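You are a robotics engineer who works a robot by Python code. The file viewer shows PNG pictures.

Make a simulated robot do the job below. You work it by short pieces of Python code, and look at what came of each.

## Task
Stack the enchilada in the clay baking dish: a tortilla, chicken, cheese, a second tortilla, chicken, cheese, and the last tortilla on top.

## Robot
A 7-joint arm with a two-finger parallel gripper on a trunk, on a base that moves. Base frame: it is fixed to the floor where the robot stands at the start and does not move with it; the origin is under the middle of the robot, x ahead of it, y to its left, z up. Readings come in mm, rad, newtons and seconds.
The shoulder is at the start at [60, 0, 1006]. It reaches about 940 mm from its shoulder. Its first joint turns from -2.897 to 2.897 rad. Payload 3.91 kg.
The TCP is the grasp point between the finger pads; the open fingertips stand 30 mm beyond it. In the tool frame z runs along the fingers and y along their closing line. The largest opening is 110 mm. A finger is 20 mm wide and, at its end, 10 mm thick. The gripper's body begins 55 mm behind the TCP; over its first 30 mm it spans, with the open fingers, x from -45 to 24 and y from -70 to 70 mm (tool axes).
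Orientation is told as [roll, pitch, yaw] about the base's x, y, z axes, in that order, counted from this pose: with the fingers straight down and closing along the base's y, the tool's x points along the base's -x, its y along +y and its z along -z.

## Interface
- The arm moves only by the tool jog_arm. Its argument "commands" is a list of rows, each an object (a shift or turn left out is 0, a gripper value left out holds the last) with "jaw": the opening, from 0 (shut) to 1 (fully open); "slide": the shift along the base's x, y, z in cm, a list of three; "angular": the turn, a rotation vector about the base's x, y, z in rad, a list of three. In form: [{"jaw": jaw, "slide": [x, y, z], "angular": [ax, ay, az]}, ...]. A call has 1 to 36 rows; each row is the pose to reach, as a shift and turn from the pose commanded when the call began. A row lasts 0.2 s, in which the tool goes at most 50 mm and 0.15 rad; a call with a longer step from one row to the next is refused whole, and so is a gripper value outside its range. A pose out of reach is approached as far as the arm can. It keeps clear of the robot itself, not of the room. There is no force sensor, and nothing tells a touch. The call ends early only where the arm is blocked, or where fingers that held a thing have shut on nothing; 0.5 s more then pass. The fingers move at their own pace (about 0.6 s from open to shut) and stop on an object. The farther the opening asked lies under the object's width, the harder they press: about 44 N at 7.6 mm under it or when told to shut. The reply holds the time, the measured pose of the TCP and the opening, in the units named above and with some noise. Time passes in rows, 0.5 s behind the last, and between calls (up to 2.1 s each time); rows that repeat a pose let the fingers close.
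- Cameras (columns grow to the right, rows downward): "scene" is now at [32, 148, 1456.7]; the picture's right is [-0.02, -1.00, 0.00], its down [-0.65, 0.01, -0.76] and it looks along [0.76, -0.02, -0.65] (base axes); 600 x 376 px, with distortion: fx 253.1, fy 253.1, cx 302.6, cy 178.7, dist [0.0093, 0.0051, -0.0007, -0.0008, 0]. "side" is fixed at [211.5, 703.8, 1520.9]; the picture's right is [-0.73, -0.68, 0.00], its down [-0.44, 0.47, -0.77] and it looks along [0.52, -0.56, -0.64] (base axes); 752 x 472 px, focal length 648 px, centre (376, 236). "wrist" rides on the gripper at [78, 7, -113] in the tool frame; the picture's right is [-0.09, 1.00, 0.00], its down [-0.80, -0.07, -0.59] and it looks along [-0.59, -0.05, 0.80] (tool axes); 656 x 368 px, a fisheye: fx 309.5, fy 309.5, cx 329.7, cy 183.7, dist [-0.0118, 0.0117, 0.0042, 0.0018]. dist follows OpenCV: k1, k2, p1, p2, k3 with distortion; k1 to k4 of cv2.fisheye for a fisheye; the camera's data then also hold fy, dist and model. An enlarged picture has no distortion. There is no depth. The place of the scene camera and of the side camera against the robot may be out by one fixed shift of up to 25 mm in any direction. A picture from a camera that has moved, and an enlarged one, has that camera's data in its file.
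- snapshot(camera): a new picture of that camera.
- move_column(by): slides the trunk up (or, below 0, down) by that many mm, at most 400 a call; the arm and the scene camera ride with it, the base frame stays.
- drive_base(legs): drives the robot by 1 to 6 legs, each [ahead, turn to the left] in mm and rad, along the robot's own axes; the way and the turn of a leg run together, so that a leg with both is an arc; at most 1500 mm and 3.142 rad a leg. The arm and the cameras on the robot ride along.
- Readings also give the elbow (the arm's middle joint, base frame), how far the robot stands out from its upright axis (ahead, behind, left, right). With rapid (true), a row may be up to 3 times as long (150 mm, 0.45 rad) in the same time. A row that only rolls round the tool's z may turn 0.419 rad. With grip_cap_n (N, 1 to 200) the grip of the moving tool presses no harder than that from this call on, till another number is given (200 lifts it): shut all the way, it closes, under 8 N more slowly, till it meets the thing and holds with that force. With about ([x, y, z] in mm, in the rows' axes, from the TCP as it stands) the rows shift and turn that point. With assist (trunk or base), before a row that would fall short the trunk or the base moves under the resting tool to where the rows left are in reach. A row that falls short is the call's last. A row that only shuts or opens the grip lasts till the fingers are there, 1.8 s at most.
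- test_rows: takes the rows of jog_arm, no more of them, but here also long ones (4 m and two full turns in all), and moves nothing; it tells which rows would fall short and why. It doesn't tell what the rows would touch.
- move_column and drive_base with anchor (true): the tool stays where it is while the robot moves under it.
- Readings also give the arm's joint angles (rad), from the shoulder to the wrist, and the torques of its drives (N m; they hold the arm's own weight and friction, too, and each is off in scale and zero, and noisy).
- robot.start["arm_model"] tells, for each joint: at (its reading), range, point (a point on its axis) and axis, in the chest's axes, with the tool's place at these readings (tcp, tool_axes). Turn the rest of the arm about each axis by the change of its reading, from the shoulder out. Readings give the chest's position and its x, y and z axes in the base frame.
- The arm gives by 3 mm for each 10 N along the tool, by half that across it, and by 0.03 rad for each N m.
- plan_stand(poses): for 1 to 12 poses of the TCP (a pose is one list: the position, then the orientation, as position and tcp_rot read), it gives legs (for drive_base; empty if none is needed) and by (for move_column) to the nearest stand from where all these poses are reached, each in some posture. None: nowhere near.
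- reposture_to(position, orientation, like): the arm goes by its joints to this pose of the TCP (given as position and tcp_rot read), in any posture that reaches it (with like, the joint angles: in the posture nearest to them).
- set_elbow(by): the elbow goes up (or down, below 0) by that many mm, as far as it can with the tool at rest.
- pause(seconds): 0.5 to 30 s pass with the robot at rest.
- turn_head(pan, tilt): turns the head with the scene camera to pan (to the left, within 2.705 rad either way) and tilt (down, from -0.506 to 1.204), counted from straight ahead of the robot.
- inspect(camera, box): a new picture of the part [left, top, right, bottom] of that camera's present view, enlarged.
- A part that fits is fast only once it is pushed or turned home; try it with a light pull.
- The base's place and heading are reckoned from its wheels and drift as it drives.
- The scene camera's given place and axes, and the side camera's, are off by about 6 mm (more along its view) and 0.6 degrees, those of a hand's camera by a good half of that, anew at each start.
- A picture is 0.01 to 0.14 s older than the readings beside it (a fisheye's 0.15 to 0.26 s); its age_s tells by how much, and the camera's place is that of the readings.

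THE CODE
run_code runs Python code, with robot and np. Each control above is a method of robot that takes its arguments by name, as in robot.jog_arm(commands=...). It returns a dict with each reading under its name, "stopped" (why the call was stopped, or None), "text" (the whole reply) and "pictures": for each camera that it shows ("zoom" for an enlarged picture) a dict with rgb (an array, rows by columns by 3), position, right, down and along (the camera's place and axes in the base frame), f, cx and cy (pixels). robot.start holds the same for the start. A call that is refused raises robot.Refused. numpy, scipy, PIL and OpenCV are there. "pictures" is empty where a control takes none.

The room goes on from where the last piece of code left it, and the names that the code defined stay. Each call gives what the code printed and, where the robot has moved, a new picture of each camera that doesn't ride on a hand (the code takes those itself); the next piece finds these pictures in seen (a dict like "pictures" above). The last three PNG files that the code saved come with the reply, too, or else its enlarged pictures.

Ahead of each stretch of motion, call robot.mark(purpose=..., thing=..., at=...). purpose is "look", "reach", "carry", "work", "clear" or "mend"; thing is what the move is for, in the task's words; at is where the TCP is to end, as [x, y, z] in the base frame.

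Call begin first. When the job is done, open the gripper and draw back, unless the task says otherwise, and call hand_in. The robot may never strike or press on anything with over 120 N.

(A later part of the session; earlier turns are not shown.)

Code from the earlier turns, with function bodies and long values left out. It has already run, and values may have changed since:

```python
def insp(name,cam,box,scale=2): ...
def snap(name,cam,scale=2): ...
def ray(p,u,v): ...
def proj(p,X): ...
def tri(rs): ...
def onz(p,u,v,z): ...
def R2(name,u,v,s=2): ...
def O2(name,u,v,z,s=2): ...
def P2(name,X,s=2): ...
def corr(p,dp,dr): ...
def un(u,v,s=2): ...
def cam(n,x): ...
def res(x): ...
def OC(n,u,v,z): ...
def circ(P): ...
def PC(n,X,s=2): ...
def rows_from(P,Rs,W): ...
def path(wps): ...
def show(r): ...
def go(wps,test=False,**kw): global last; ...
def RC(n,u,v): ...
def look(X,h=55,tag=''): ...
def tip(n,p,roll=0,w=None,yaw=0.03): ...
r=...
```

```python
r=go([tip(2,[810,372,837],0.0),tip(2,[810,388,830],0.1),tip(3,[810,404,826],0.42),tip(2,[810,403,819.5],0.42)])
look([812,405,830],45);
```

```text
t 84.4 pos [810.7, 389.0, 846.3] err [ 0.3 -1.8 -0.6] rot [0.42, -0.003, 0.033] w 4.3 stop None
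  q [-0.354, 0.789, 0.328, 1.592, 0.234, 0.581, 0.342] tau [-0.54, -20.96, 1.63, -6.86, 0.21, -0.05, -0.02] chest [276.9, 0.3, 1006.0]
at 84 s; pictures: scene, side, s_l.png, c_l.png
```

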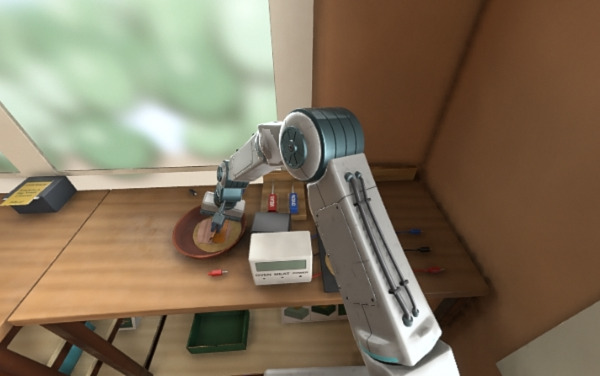

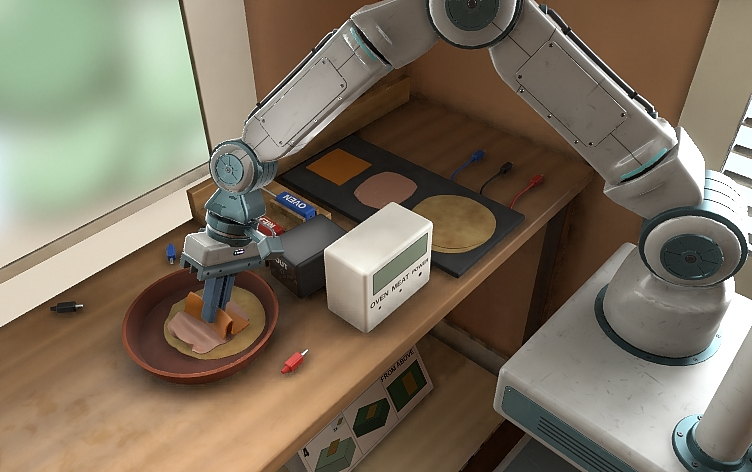

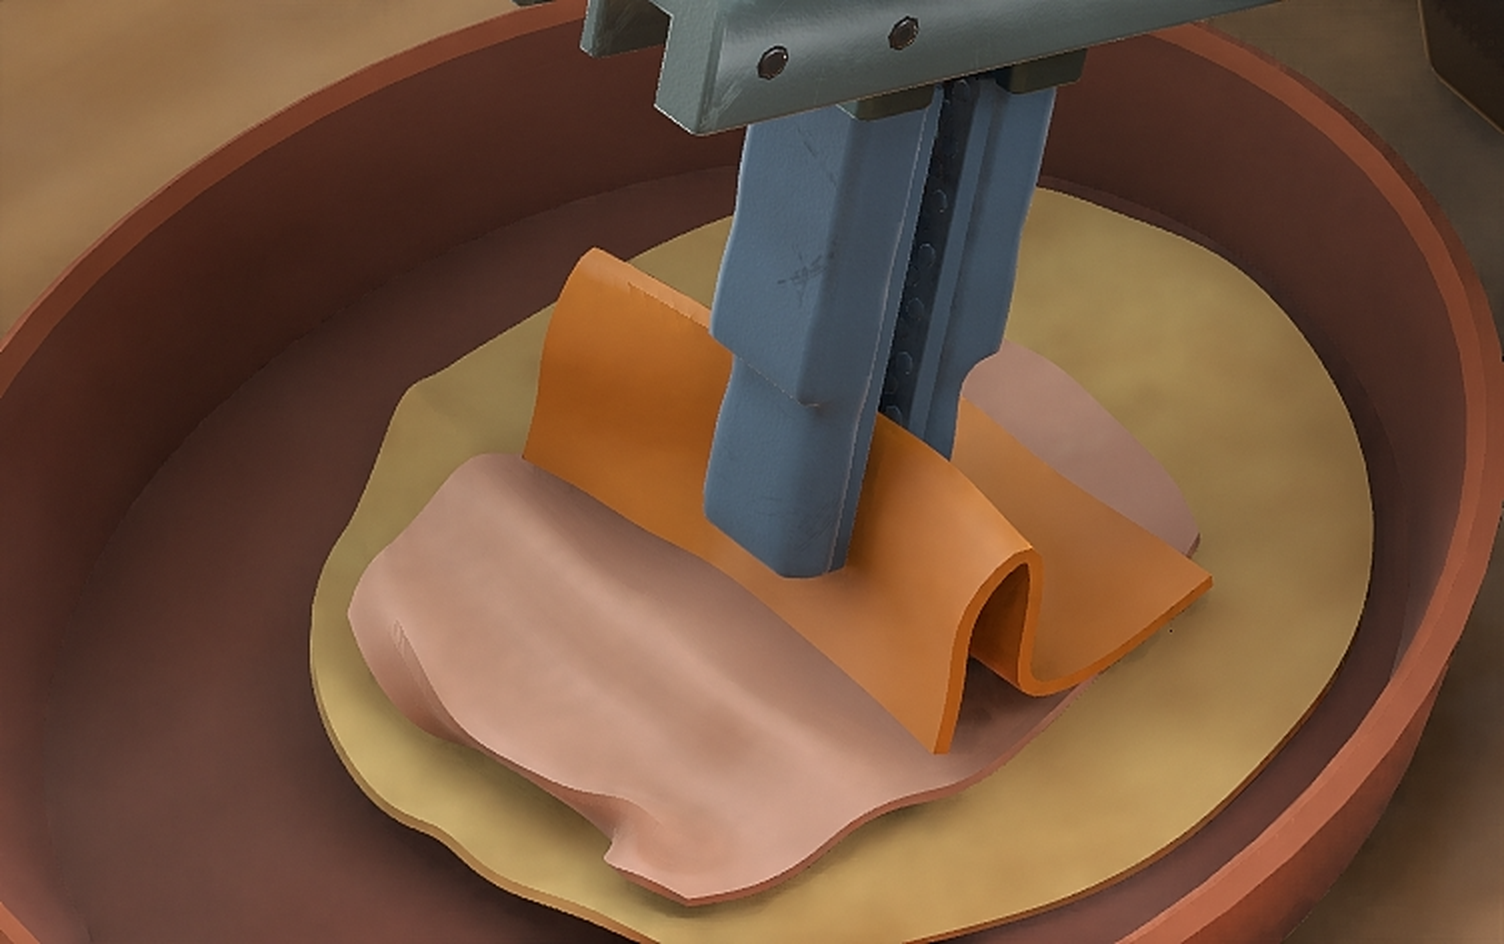

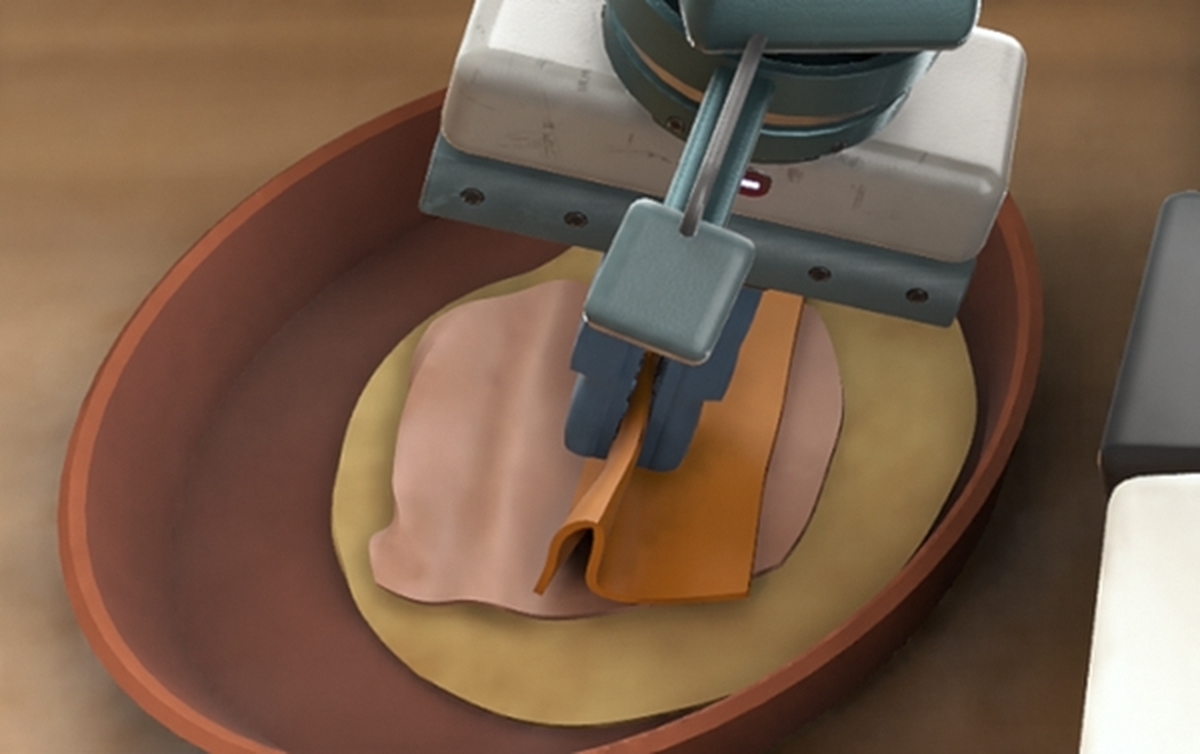

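```python
r=go([tip(4,[810,399,815],0.0)])
r=go([tip(1,[810,400,815],0,10),tip(3,[810,407,815],0,32)],grip_cap_n=200)
look([812,405,830],45);
```

```text
t 85.7 pos [809.5, 397.1, 844.5] err [-0.5 -1.9 -0.5] rot [-0.005, 0.001, 0.03] w 4.3 stop None
  q [-0.696, 0.86, 0.016, 1.339, -0.019, 0.944, 0.684] tau [0.07, -22.4, -1.22, -7.29, -0.12, 0.08, -0.02] chest [276.8, 0.2, 1006.0]
t 91.7 pos [809.7, 406.9, 843.9] err [-0.3 -0.1 -1.1] rot [-0.005, 0.001, 0.031] w 32.2 stop None
  q [-0.709, 0.874, 0.016, 1.314, -0.019, 0.958, 0.695] tau [-0.2, -22.71, -0.67, -7.62, 0.06, -0.03, -0.05] chest [276.9, 0.4, 1006.0]
at 92 s; pictures: scene, side, s_l.png, c_l.png
```

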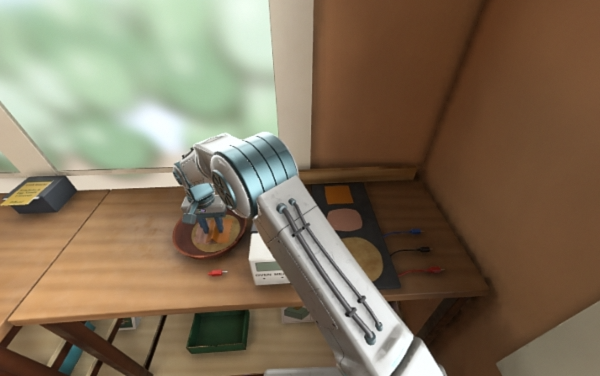

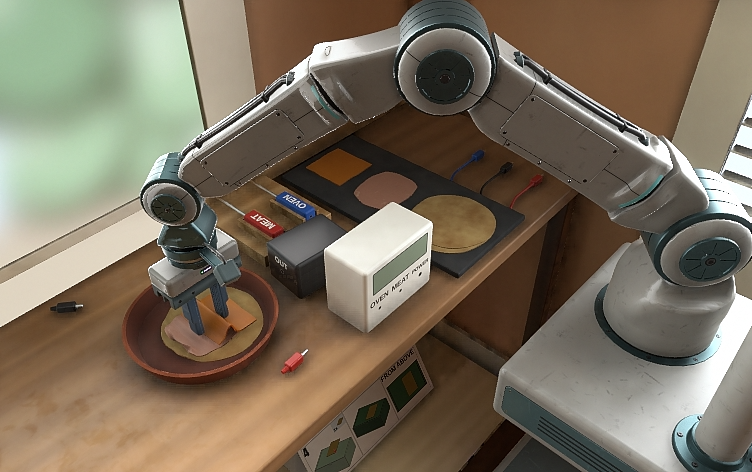

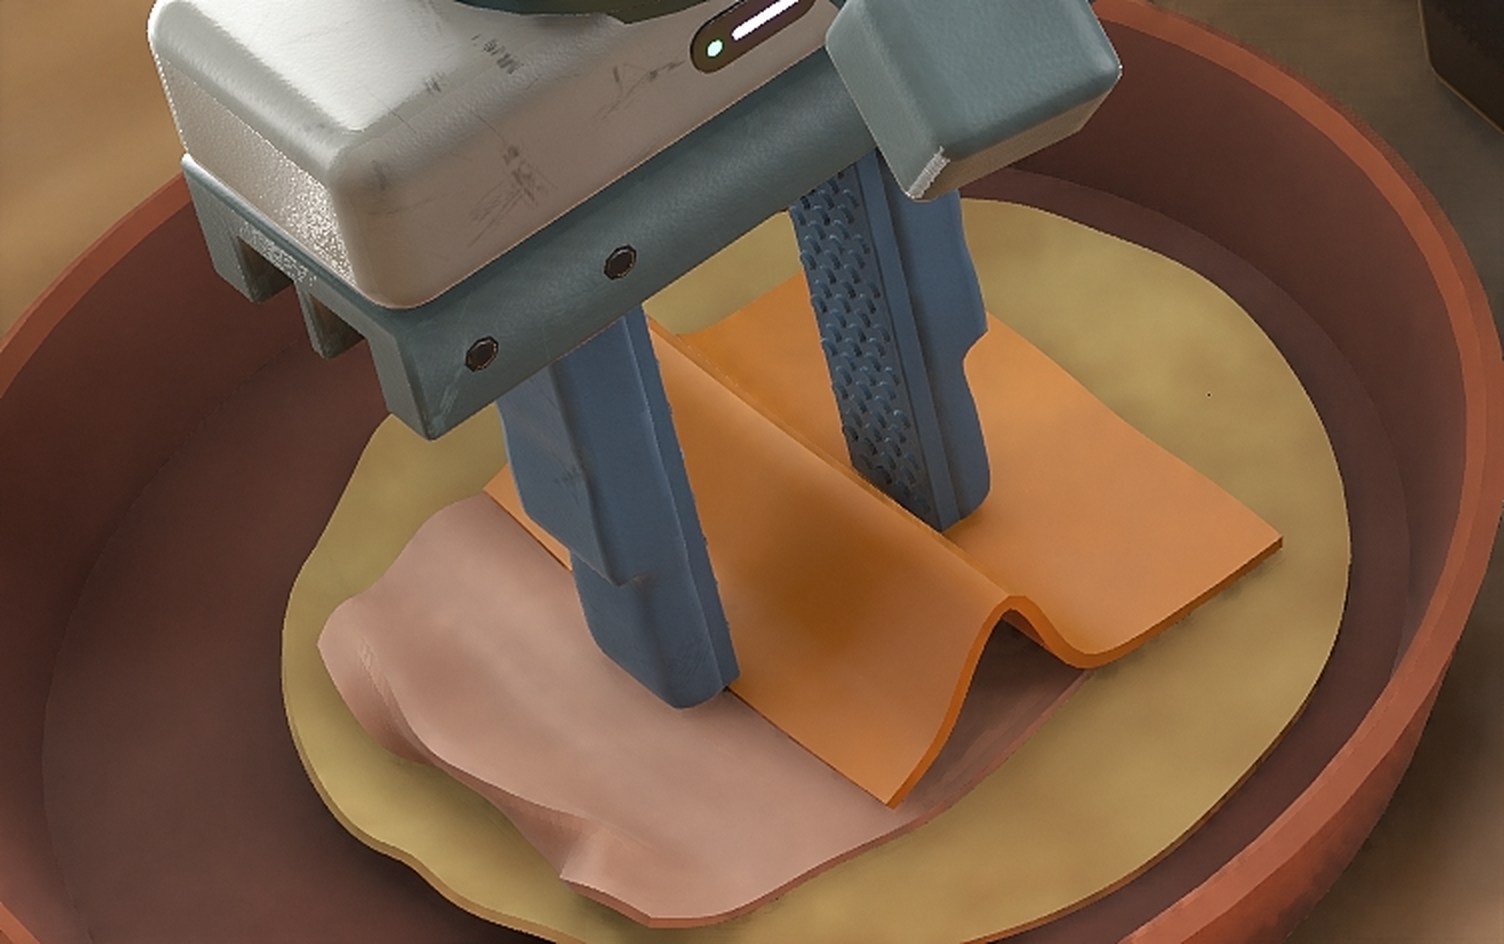

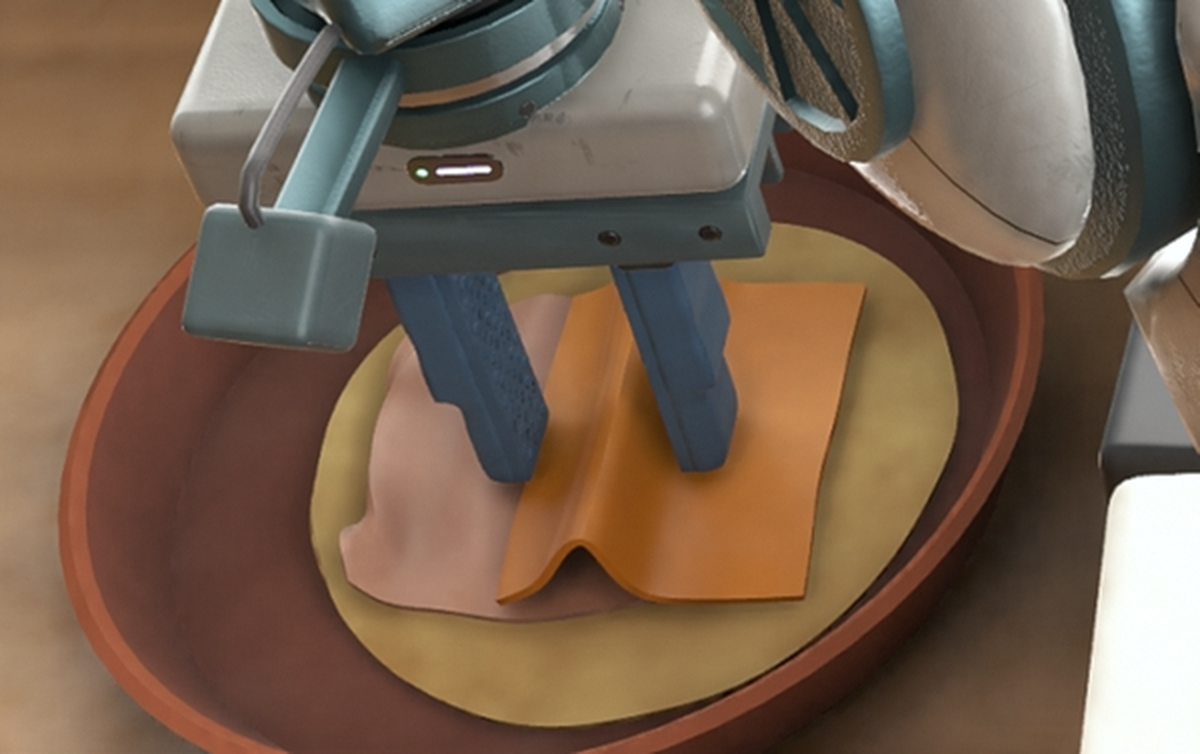

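```python
print('apex',tri([RC('c_l',580,540),RC('s_l',1015,597)]),'L',tri([RC('c_l',499,601),RC('s_l',890,803)]),'R',tri([RC('c_l',804,597),RC('s_l',1281,539)]))
robot.mark(purpose='work',thing='cheese',at=[810,413,843])
r=go([(2,[810,407,866],None,32),(2,[810,409,868],None,6),(4,[810,413,842.7],None,6)])
look([812,405,830],45); snap('w','wrist',1);
```

```text
apex (array([764.3, 397.2, 835.8]), [0.563930161075641, 0.5639301610759441]) L (array([765.6, 420.5, 813.4]), [0.42328917722836207, 0.42328917722863085]) R (array([766.6, 354.4, 811. ]), [0.22455758151618435, 0.22455758151590147])
t 94.0 pos [809.3, 411.4, 844.5] err [-0.7 -1.6  1.8] rot [-0.005, -0.001, 0.03] w 5.8 stop None
  q [-0.716, 0.885, 0.014, 1.293, -0.019, 0.965, 0.702] tau [0.46, -21.83, -1.11, -6.18, -0.04, 0.09, -0.05] chest [276.7, 0.3, 1006.0]
at 94 s; pictures: scene, side, s_l.png, c_l.png, w.png
```

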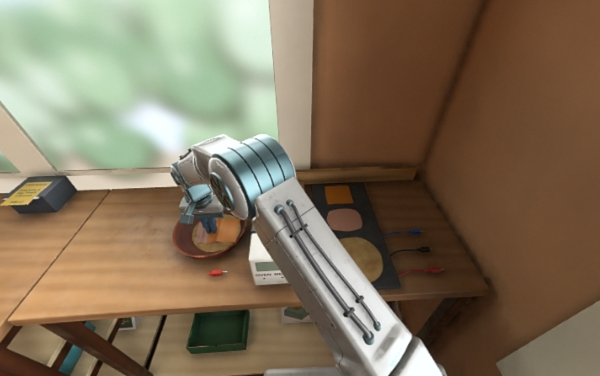

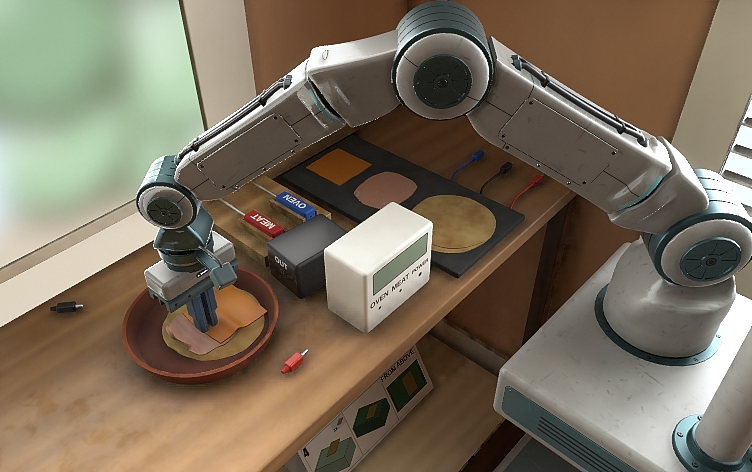

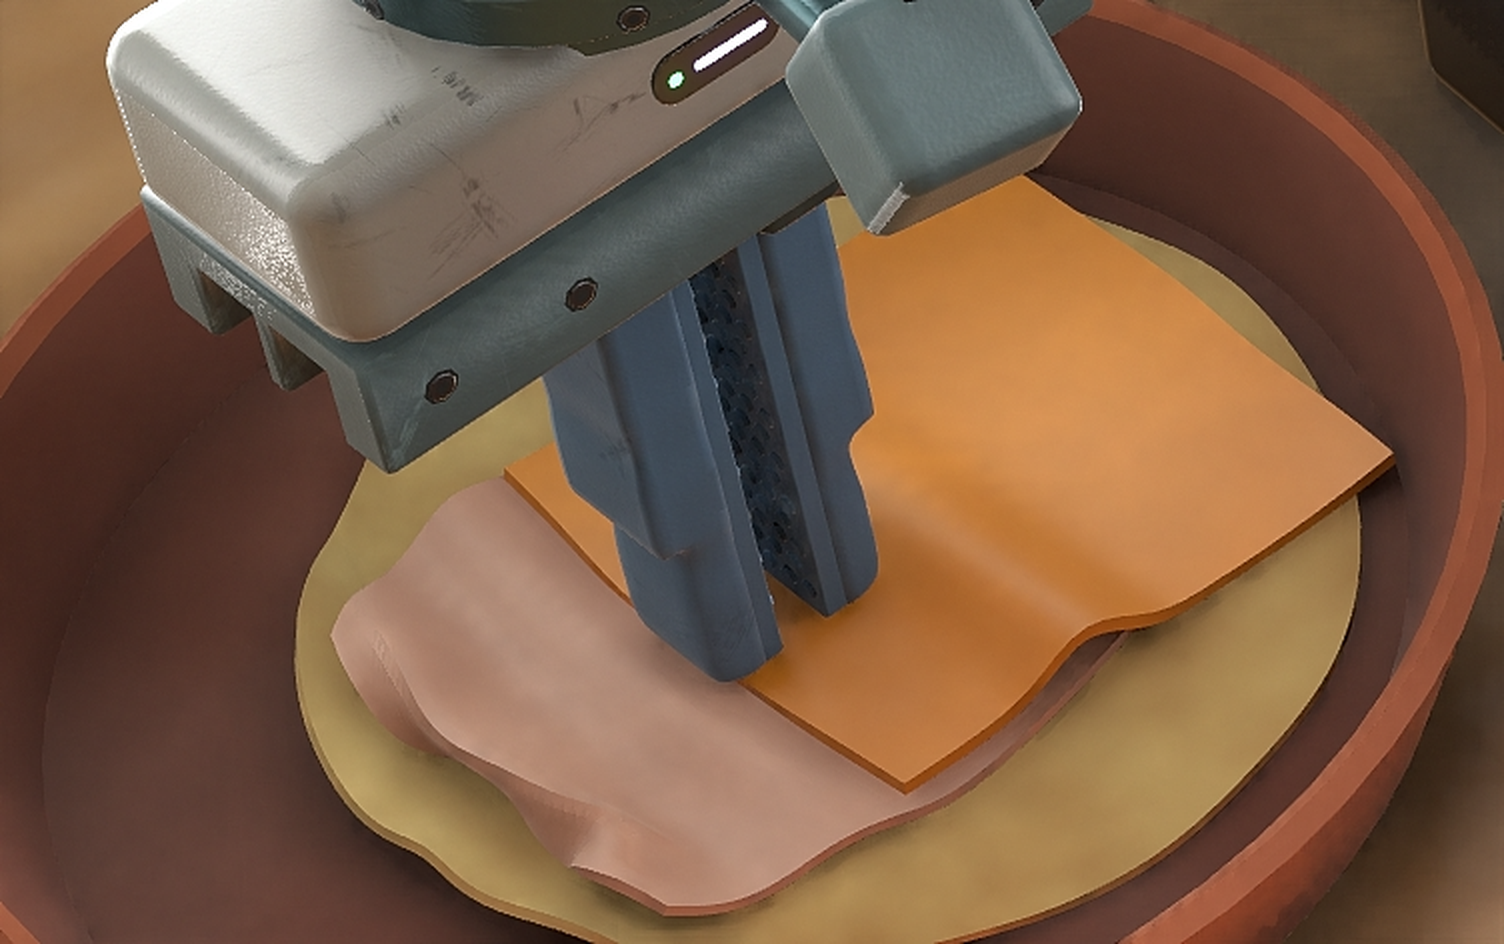

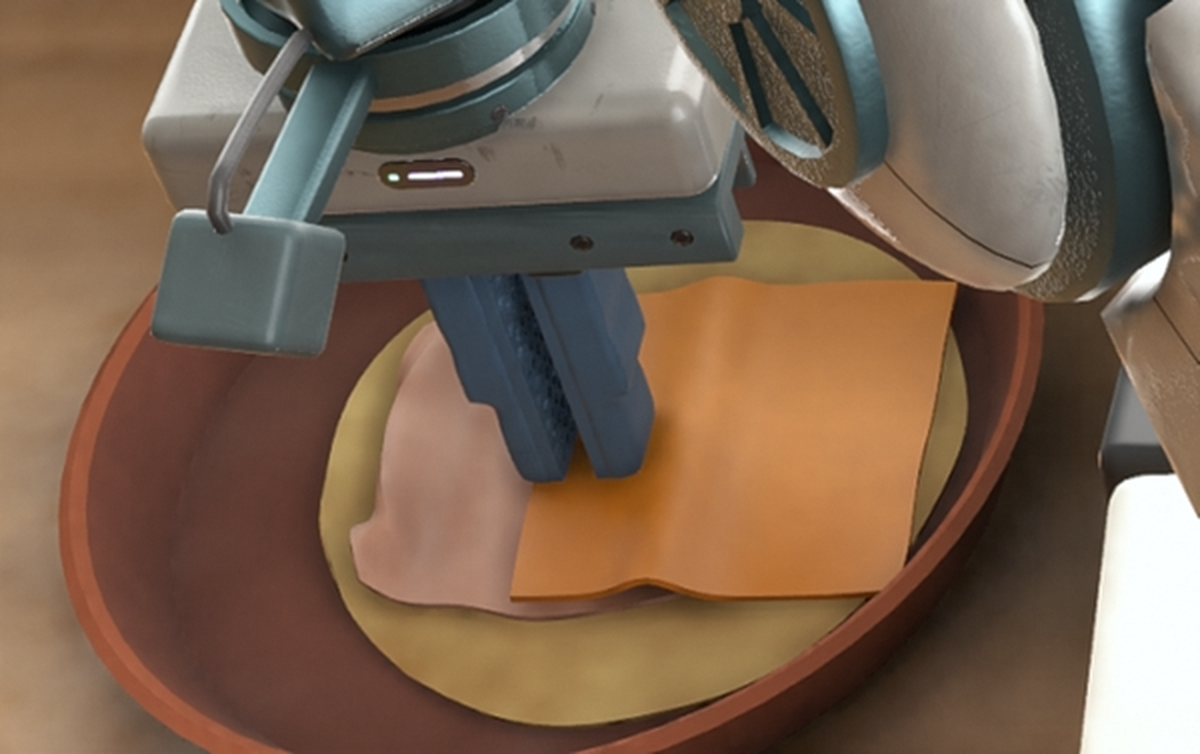

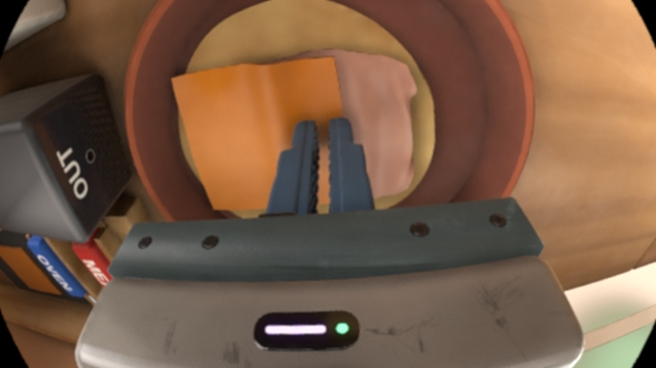

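```python
robot.mark(purpose='work',thing='cheese',at=[810,438,844])
r=go([(1,[810,413,844.8],None,6),(3,[810,427,844.8],None,6)])
look([812,405,830],45);
```

```text
t 95.6 pos [808.4, 425.7, 844.2] err [-1.6 -1.3 -0.6] rot [-0.004, 0.0, 0.03] w 5.9 stop None
  q [-0.733, 0.906, 0.014, 1.244, -0.019, 0.993, 0.717] tau [-0.18, -23.29, -0.58, -7.49, 0.06, -0.05, -0.03] chest [276.9, 0.4, 1006.0]
at 96 s; pictures: scene, side, s_l.png, c_l.png
```

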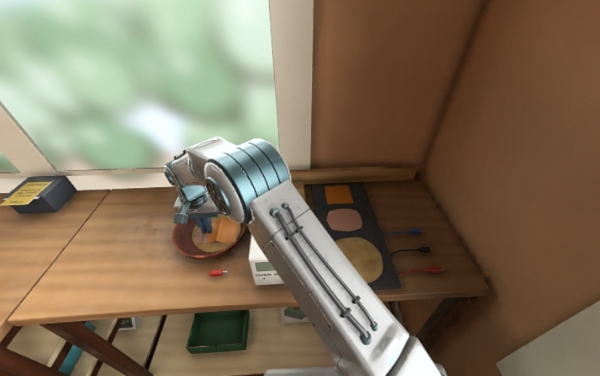

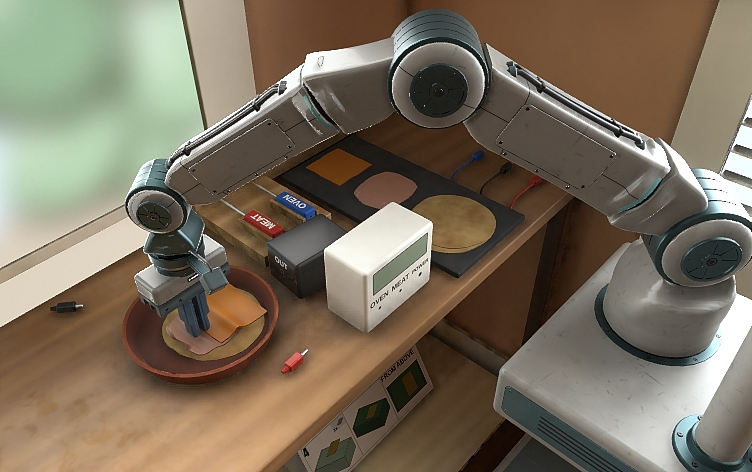

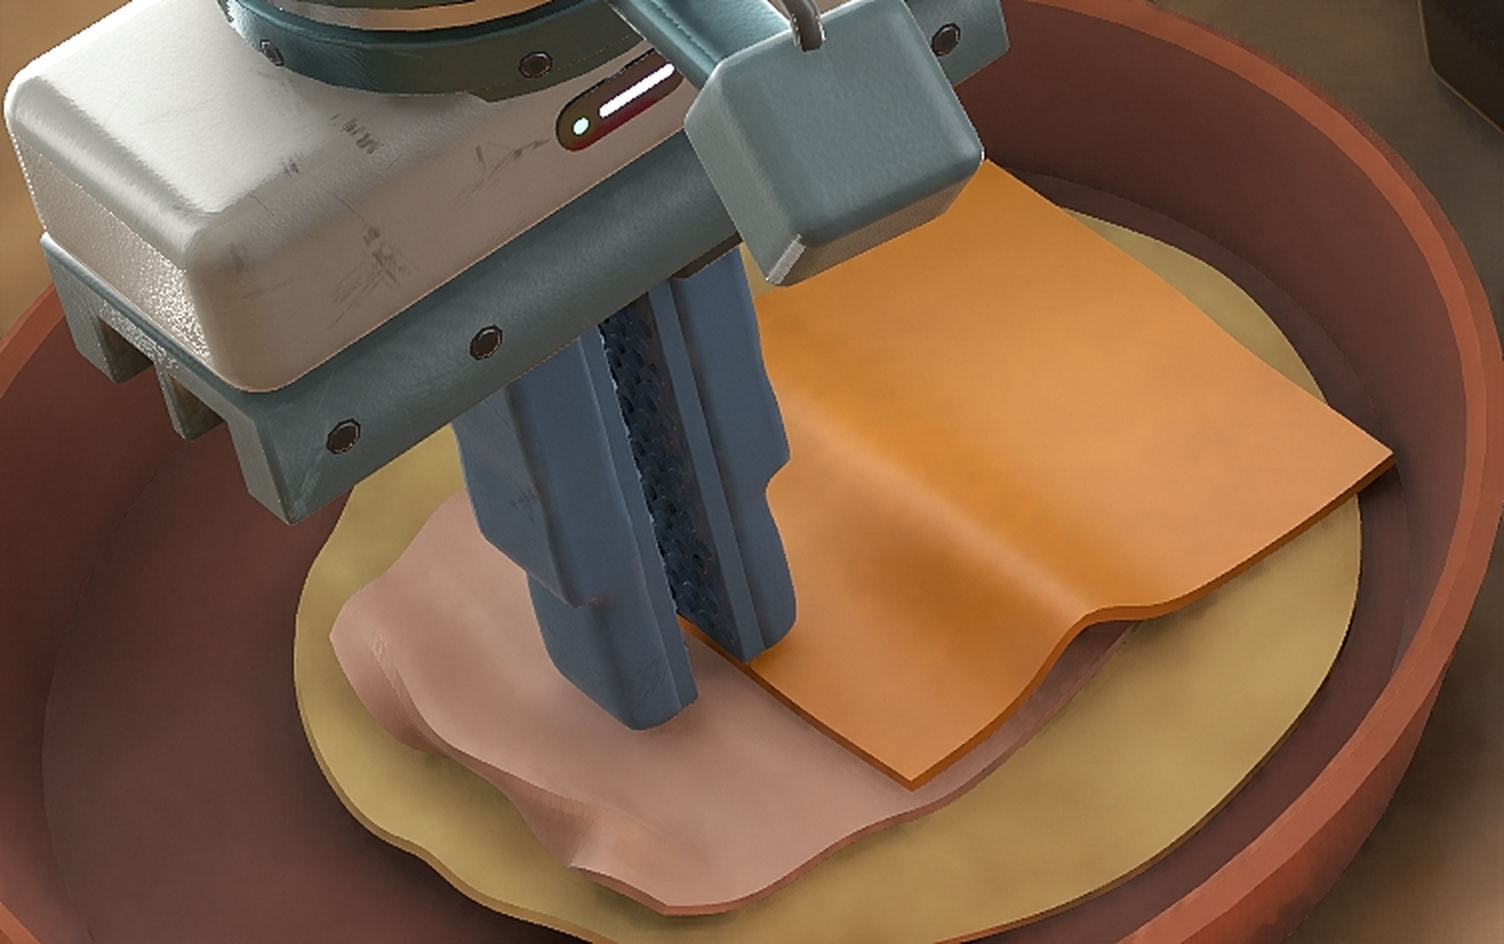

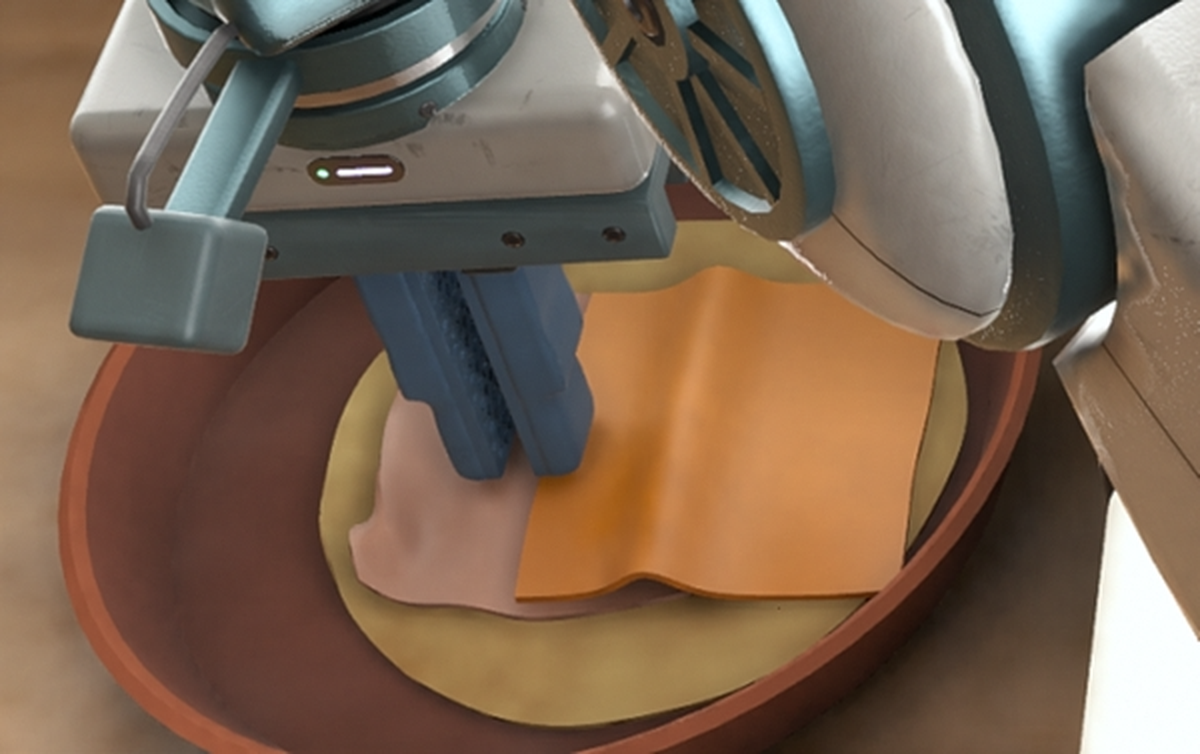

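```python
r=go([(1,[810,426.5,843.0],None,6),(3,[810,440,843.2],None,6)])
look([812,405,830],45);
```

```text
t 96.8 pos [810.9, 438.6, 842.9] err [ 0.9 -1.4 -0.3] rot [-0.006, 0.0, 0.028] w 5.9 stop None
  q [-0.749, 0.934, 0.014, 1.194, -0.019, 1.016, 0.733] tau [0.37, -23.71, -0.55, -7.55, 0.06, -0.01, -0.11] chest [276.9, 0.4, 1006.0]
at 97 s; pictures: scene, side, s_l.png, c_l.png
```

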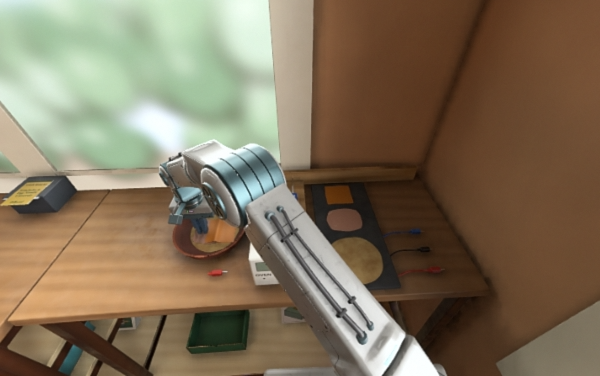

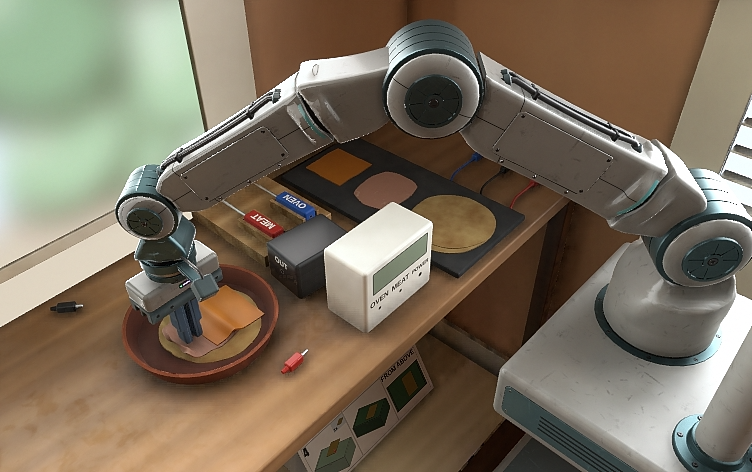

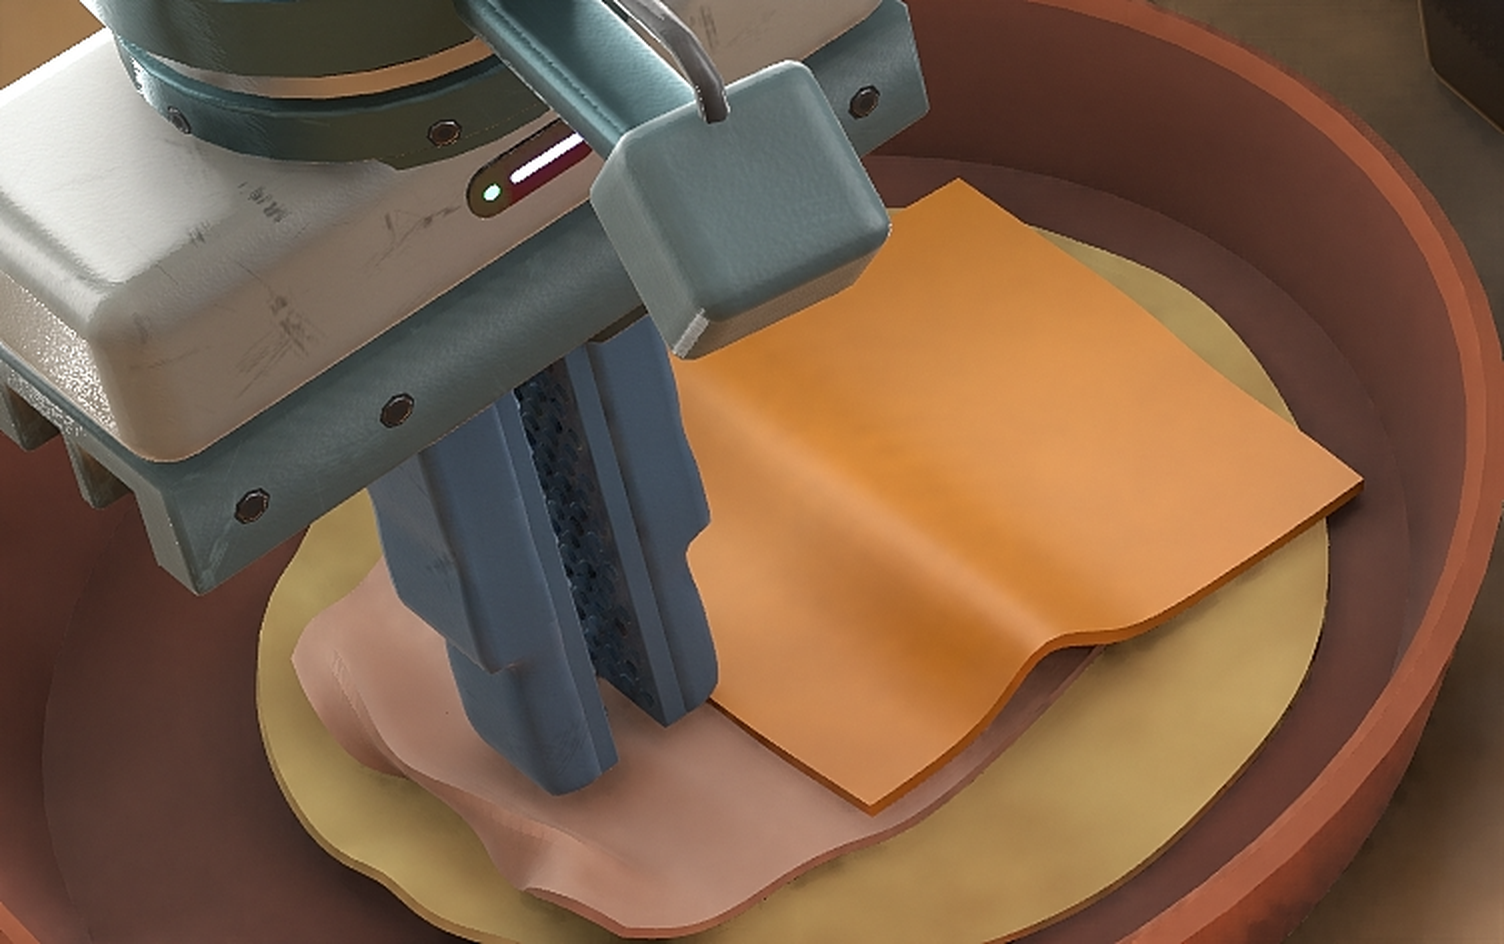

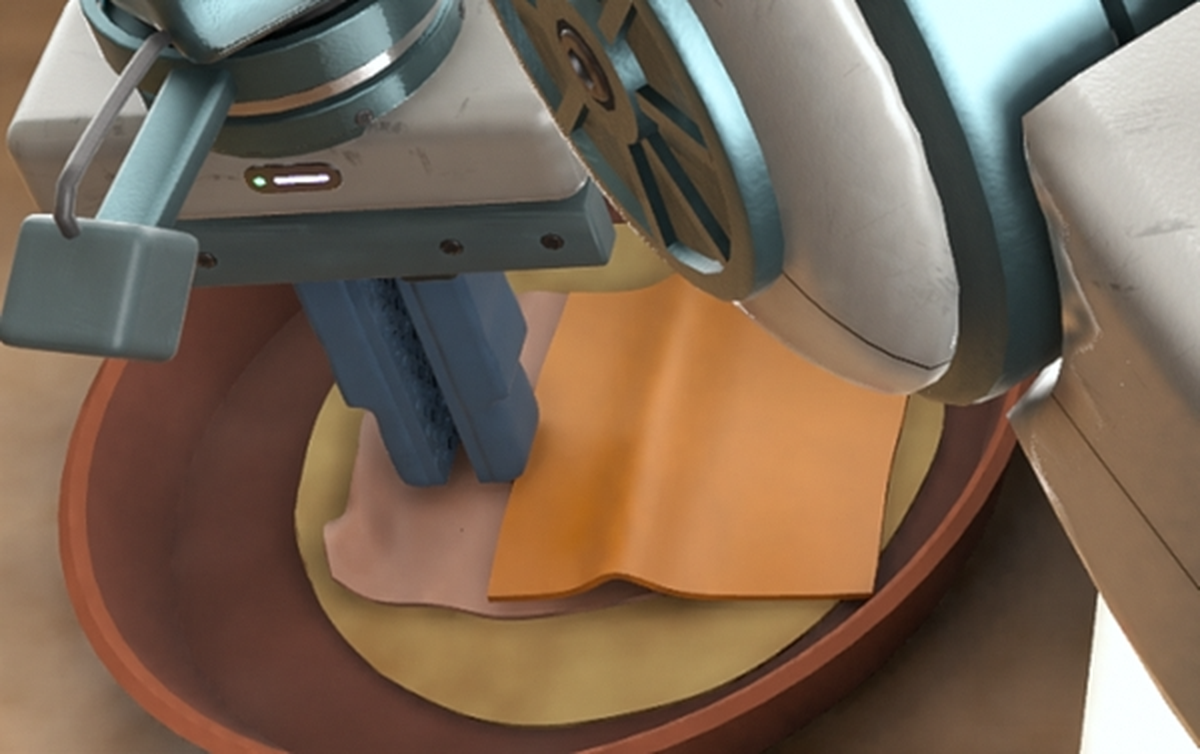

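```python
print('L',tri([RC('c_l',489,596),RC('s_l',871,804)]),'R',tri([RC('c_l',873,594),RC('s_l',1363,480)]))
print(OC('c_l',896,450,812),OC('s_l',1170,326,812),OC('s_l',960,178,812),OC('c_l',930,465,810))
robot.mark(purpose='mend',thing='cheese',at=[810,386,842])
r=go([tip(2,[810,432,828],0.0,10),tip(4,[810,376,830],0.045,79),tip(3,[810,375,811.3],0.045,79)])
look([812,385,830],45); snap('w','wrist',2);
```

```text
L (array([766.3, 422.7, 814.5]), [0.3269794084439071, 0.32697940844426654]) R (array([767.2, 339.5, 810.7]), [0.18501761455211155, 0.18501761455196225])
[806.2 341.1 812. ] [809.1 339.8 812. ] [855.2 341.8 812. ] [803.2 333.1 810. ]
t 99.1 pos [809.0, 372.8, 841.7] err [-1.  -0.9  0.4] rot [0.042, 0.003, 0.031] w 79.2 stop None
  q [-0.637, 0.815, 0.038, 1.445, 0.009, 0.859, 0.621] tau [0.99, -21.6, -0.69, -6.15, -0.01, 0.03, -0.12] chest [276.8, 0.4, 1006.0]
at 99 s; pictures: scene, side, s_l.png, c_l.png, w.png
```

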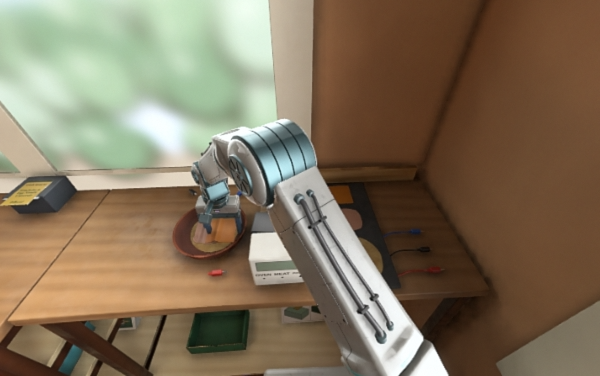

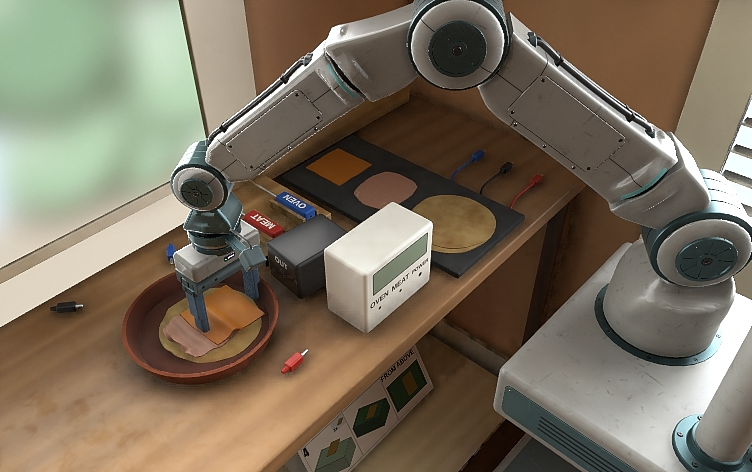

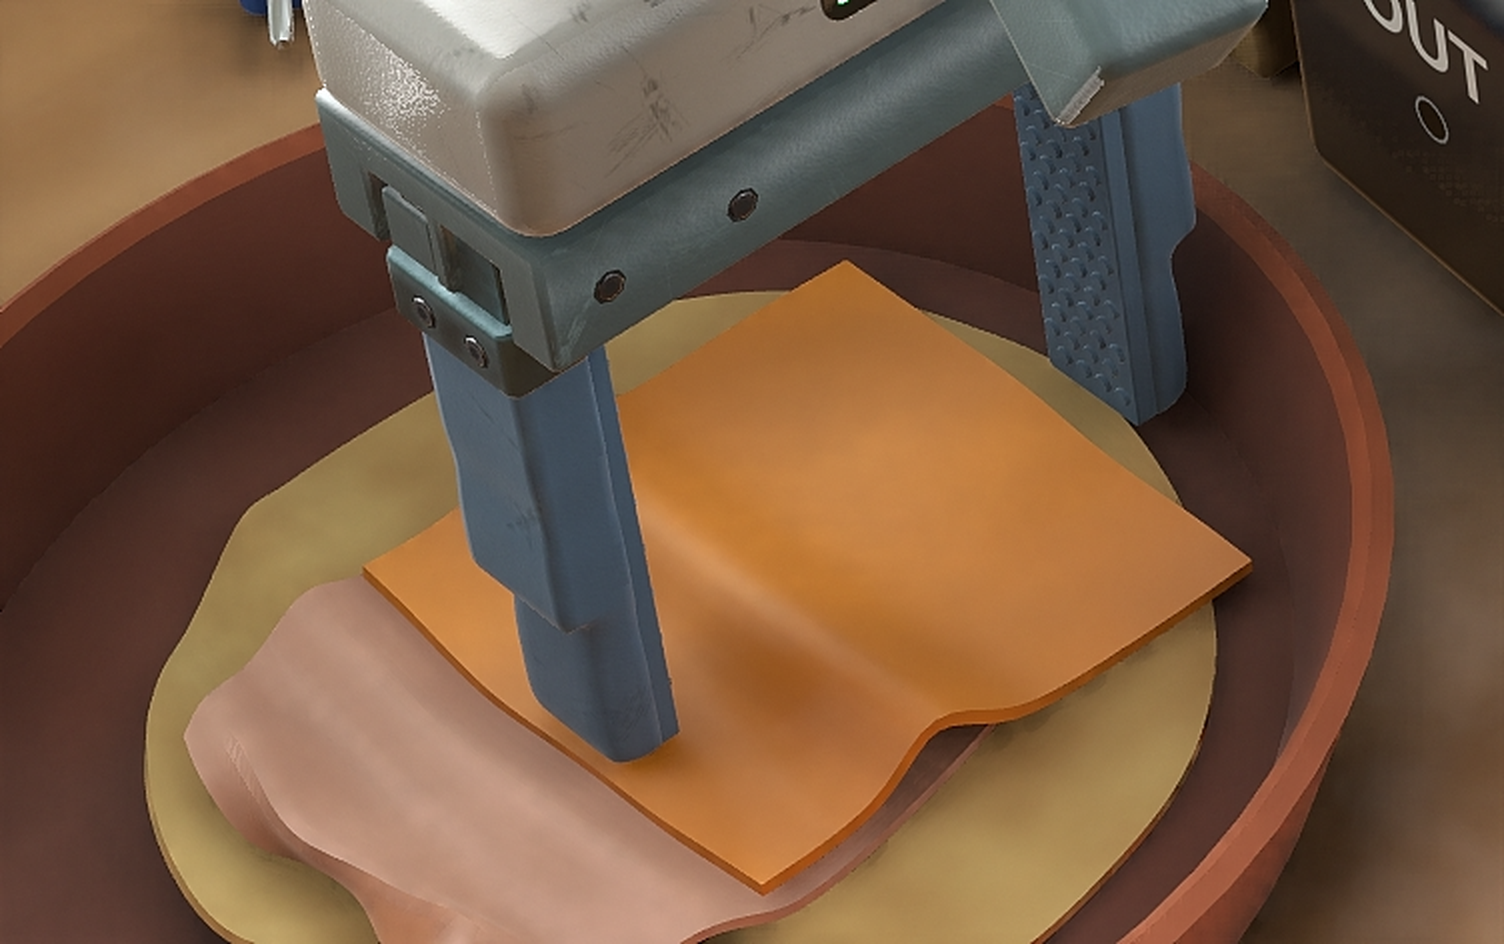

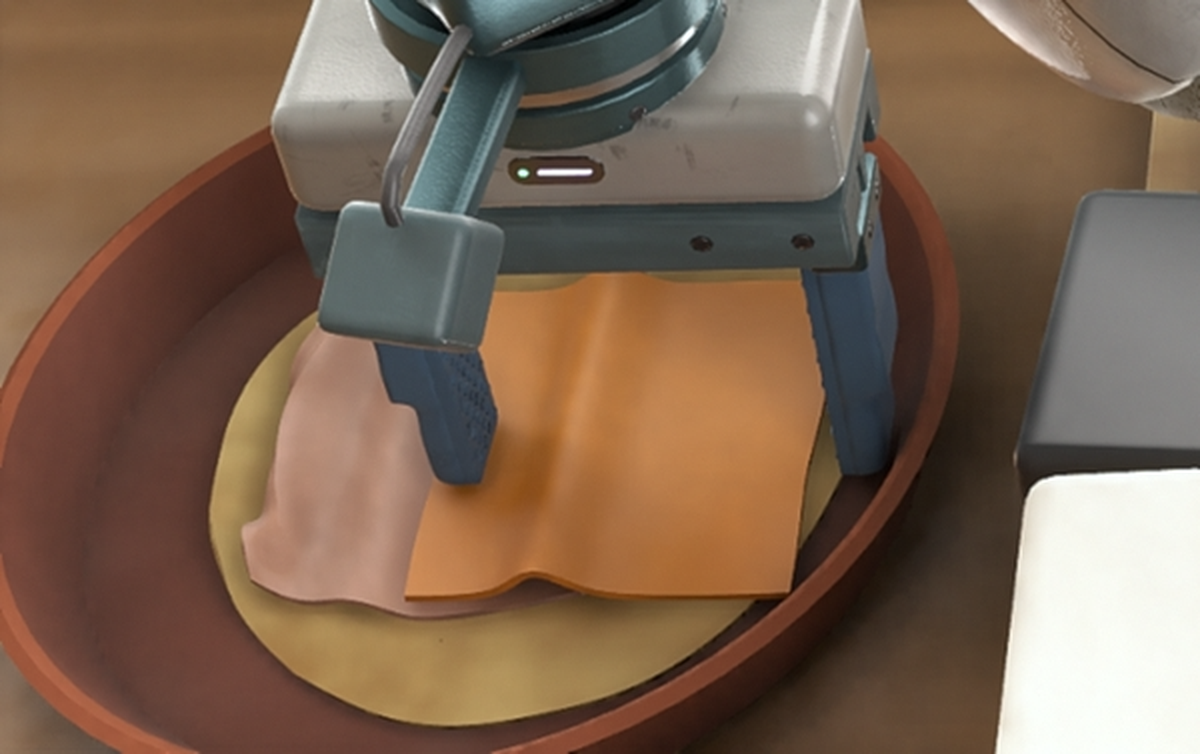

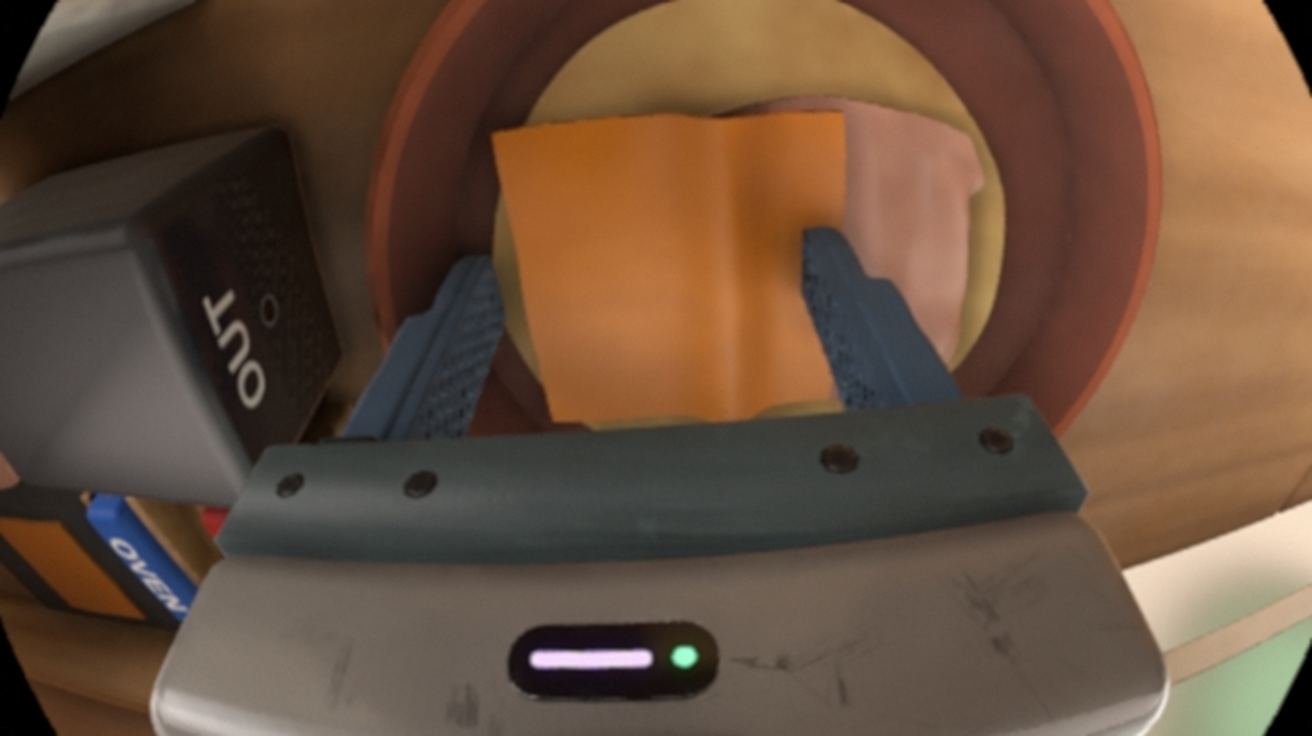

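```python
r=go([tip(2,[810,382,811.3],0.047,65),tip(2,[810,389,811.4],0.05,52)])
look([812,395,830],45); snap('w','wrist',2);
```

```text
t 100.2 pos [808.6, 386.9, 841.3] err [-1.4 -0.6 -0.1] rot [0.044, 0.002, 0.029] w 51.1 stop None
  q [-0.653, 0.833, 0.04, 1.405, 0.01, 0.878, 0.639] tau [0.02, -21.81, -0.41, -7.13, 0.07, -0.05, -0.06] chest [276.9, 0.3, 1006.0]
at 100 s; pictures: scene, side, s_l.png, c_l.png, w.png
```

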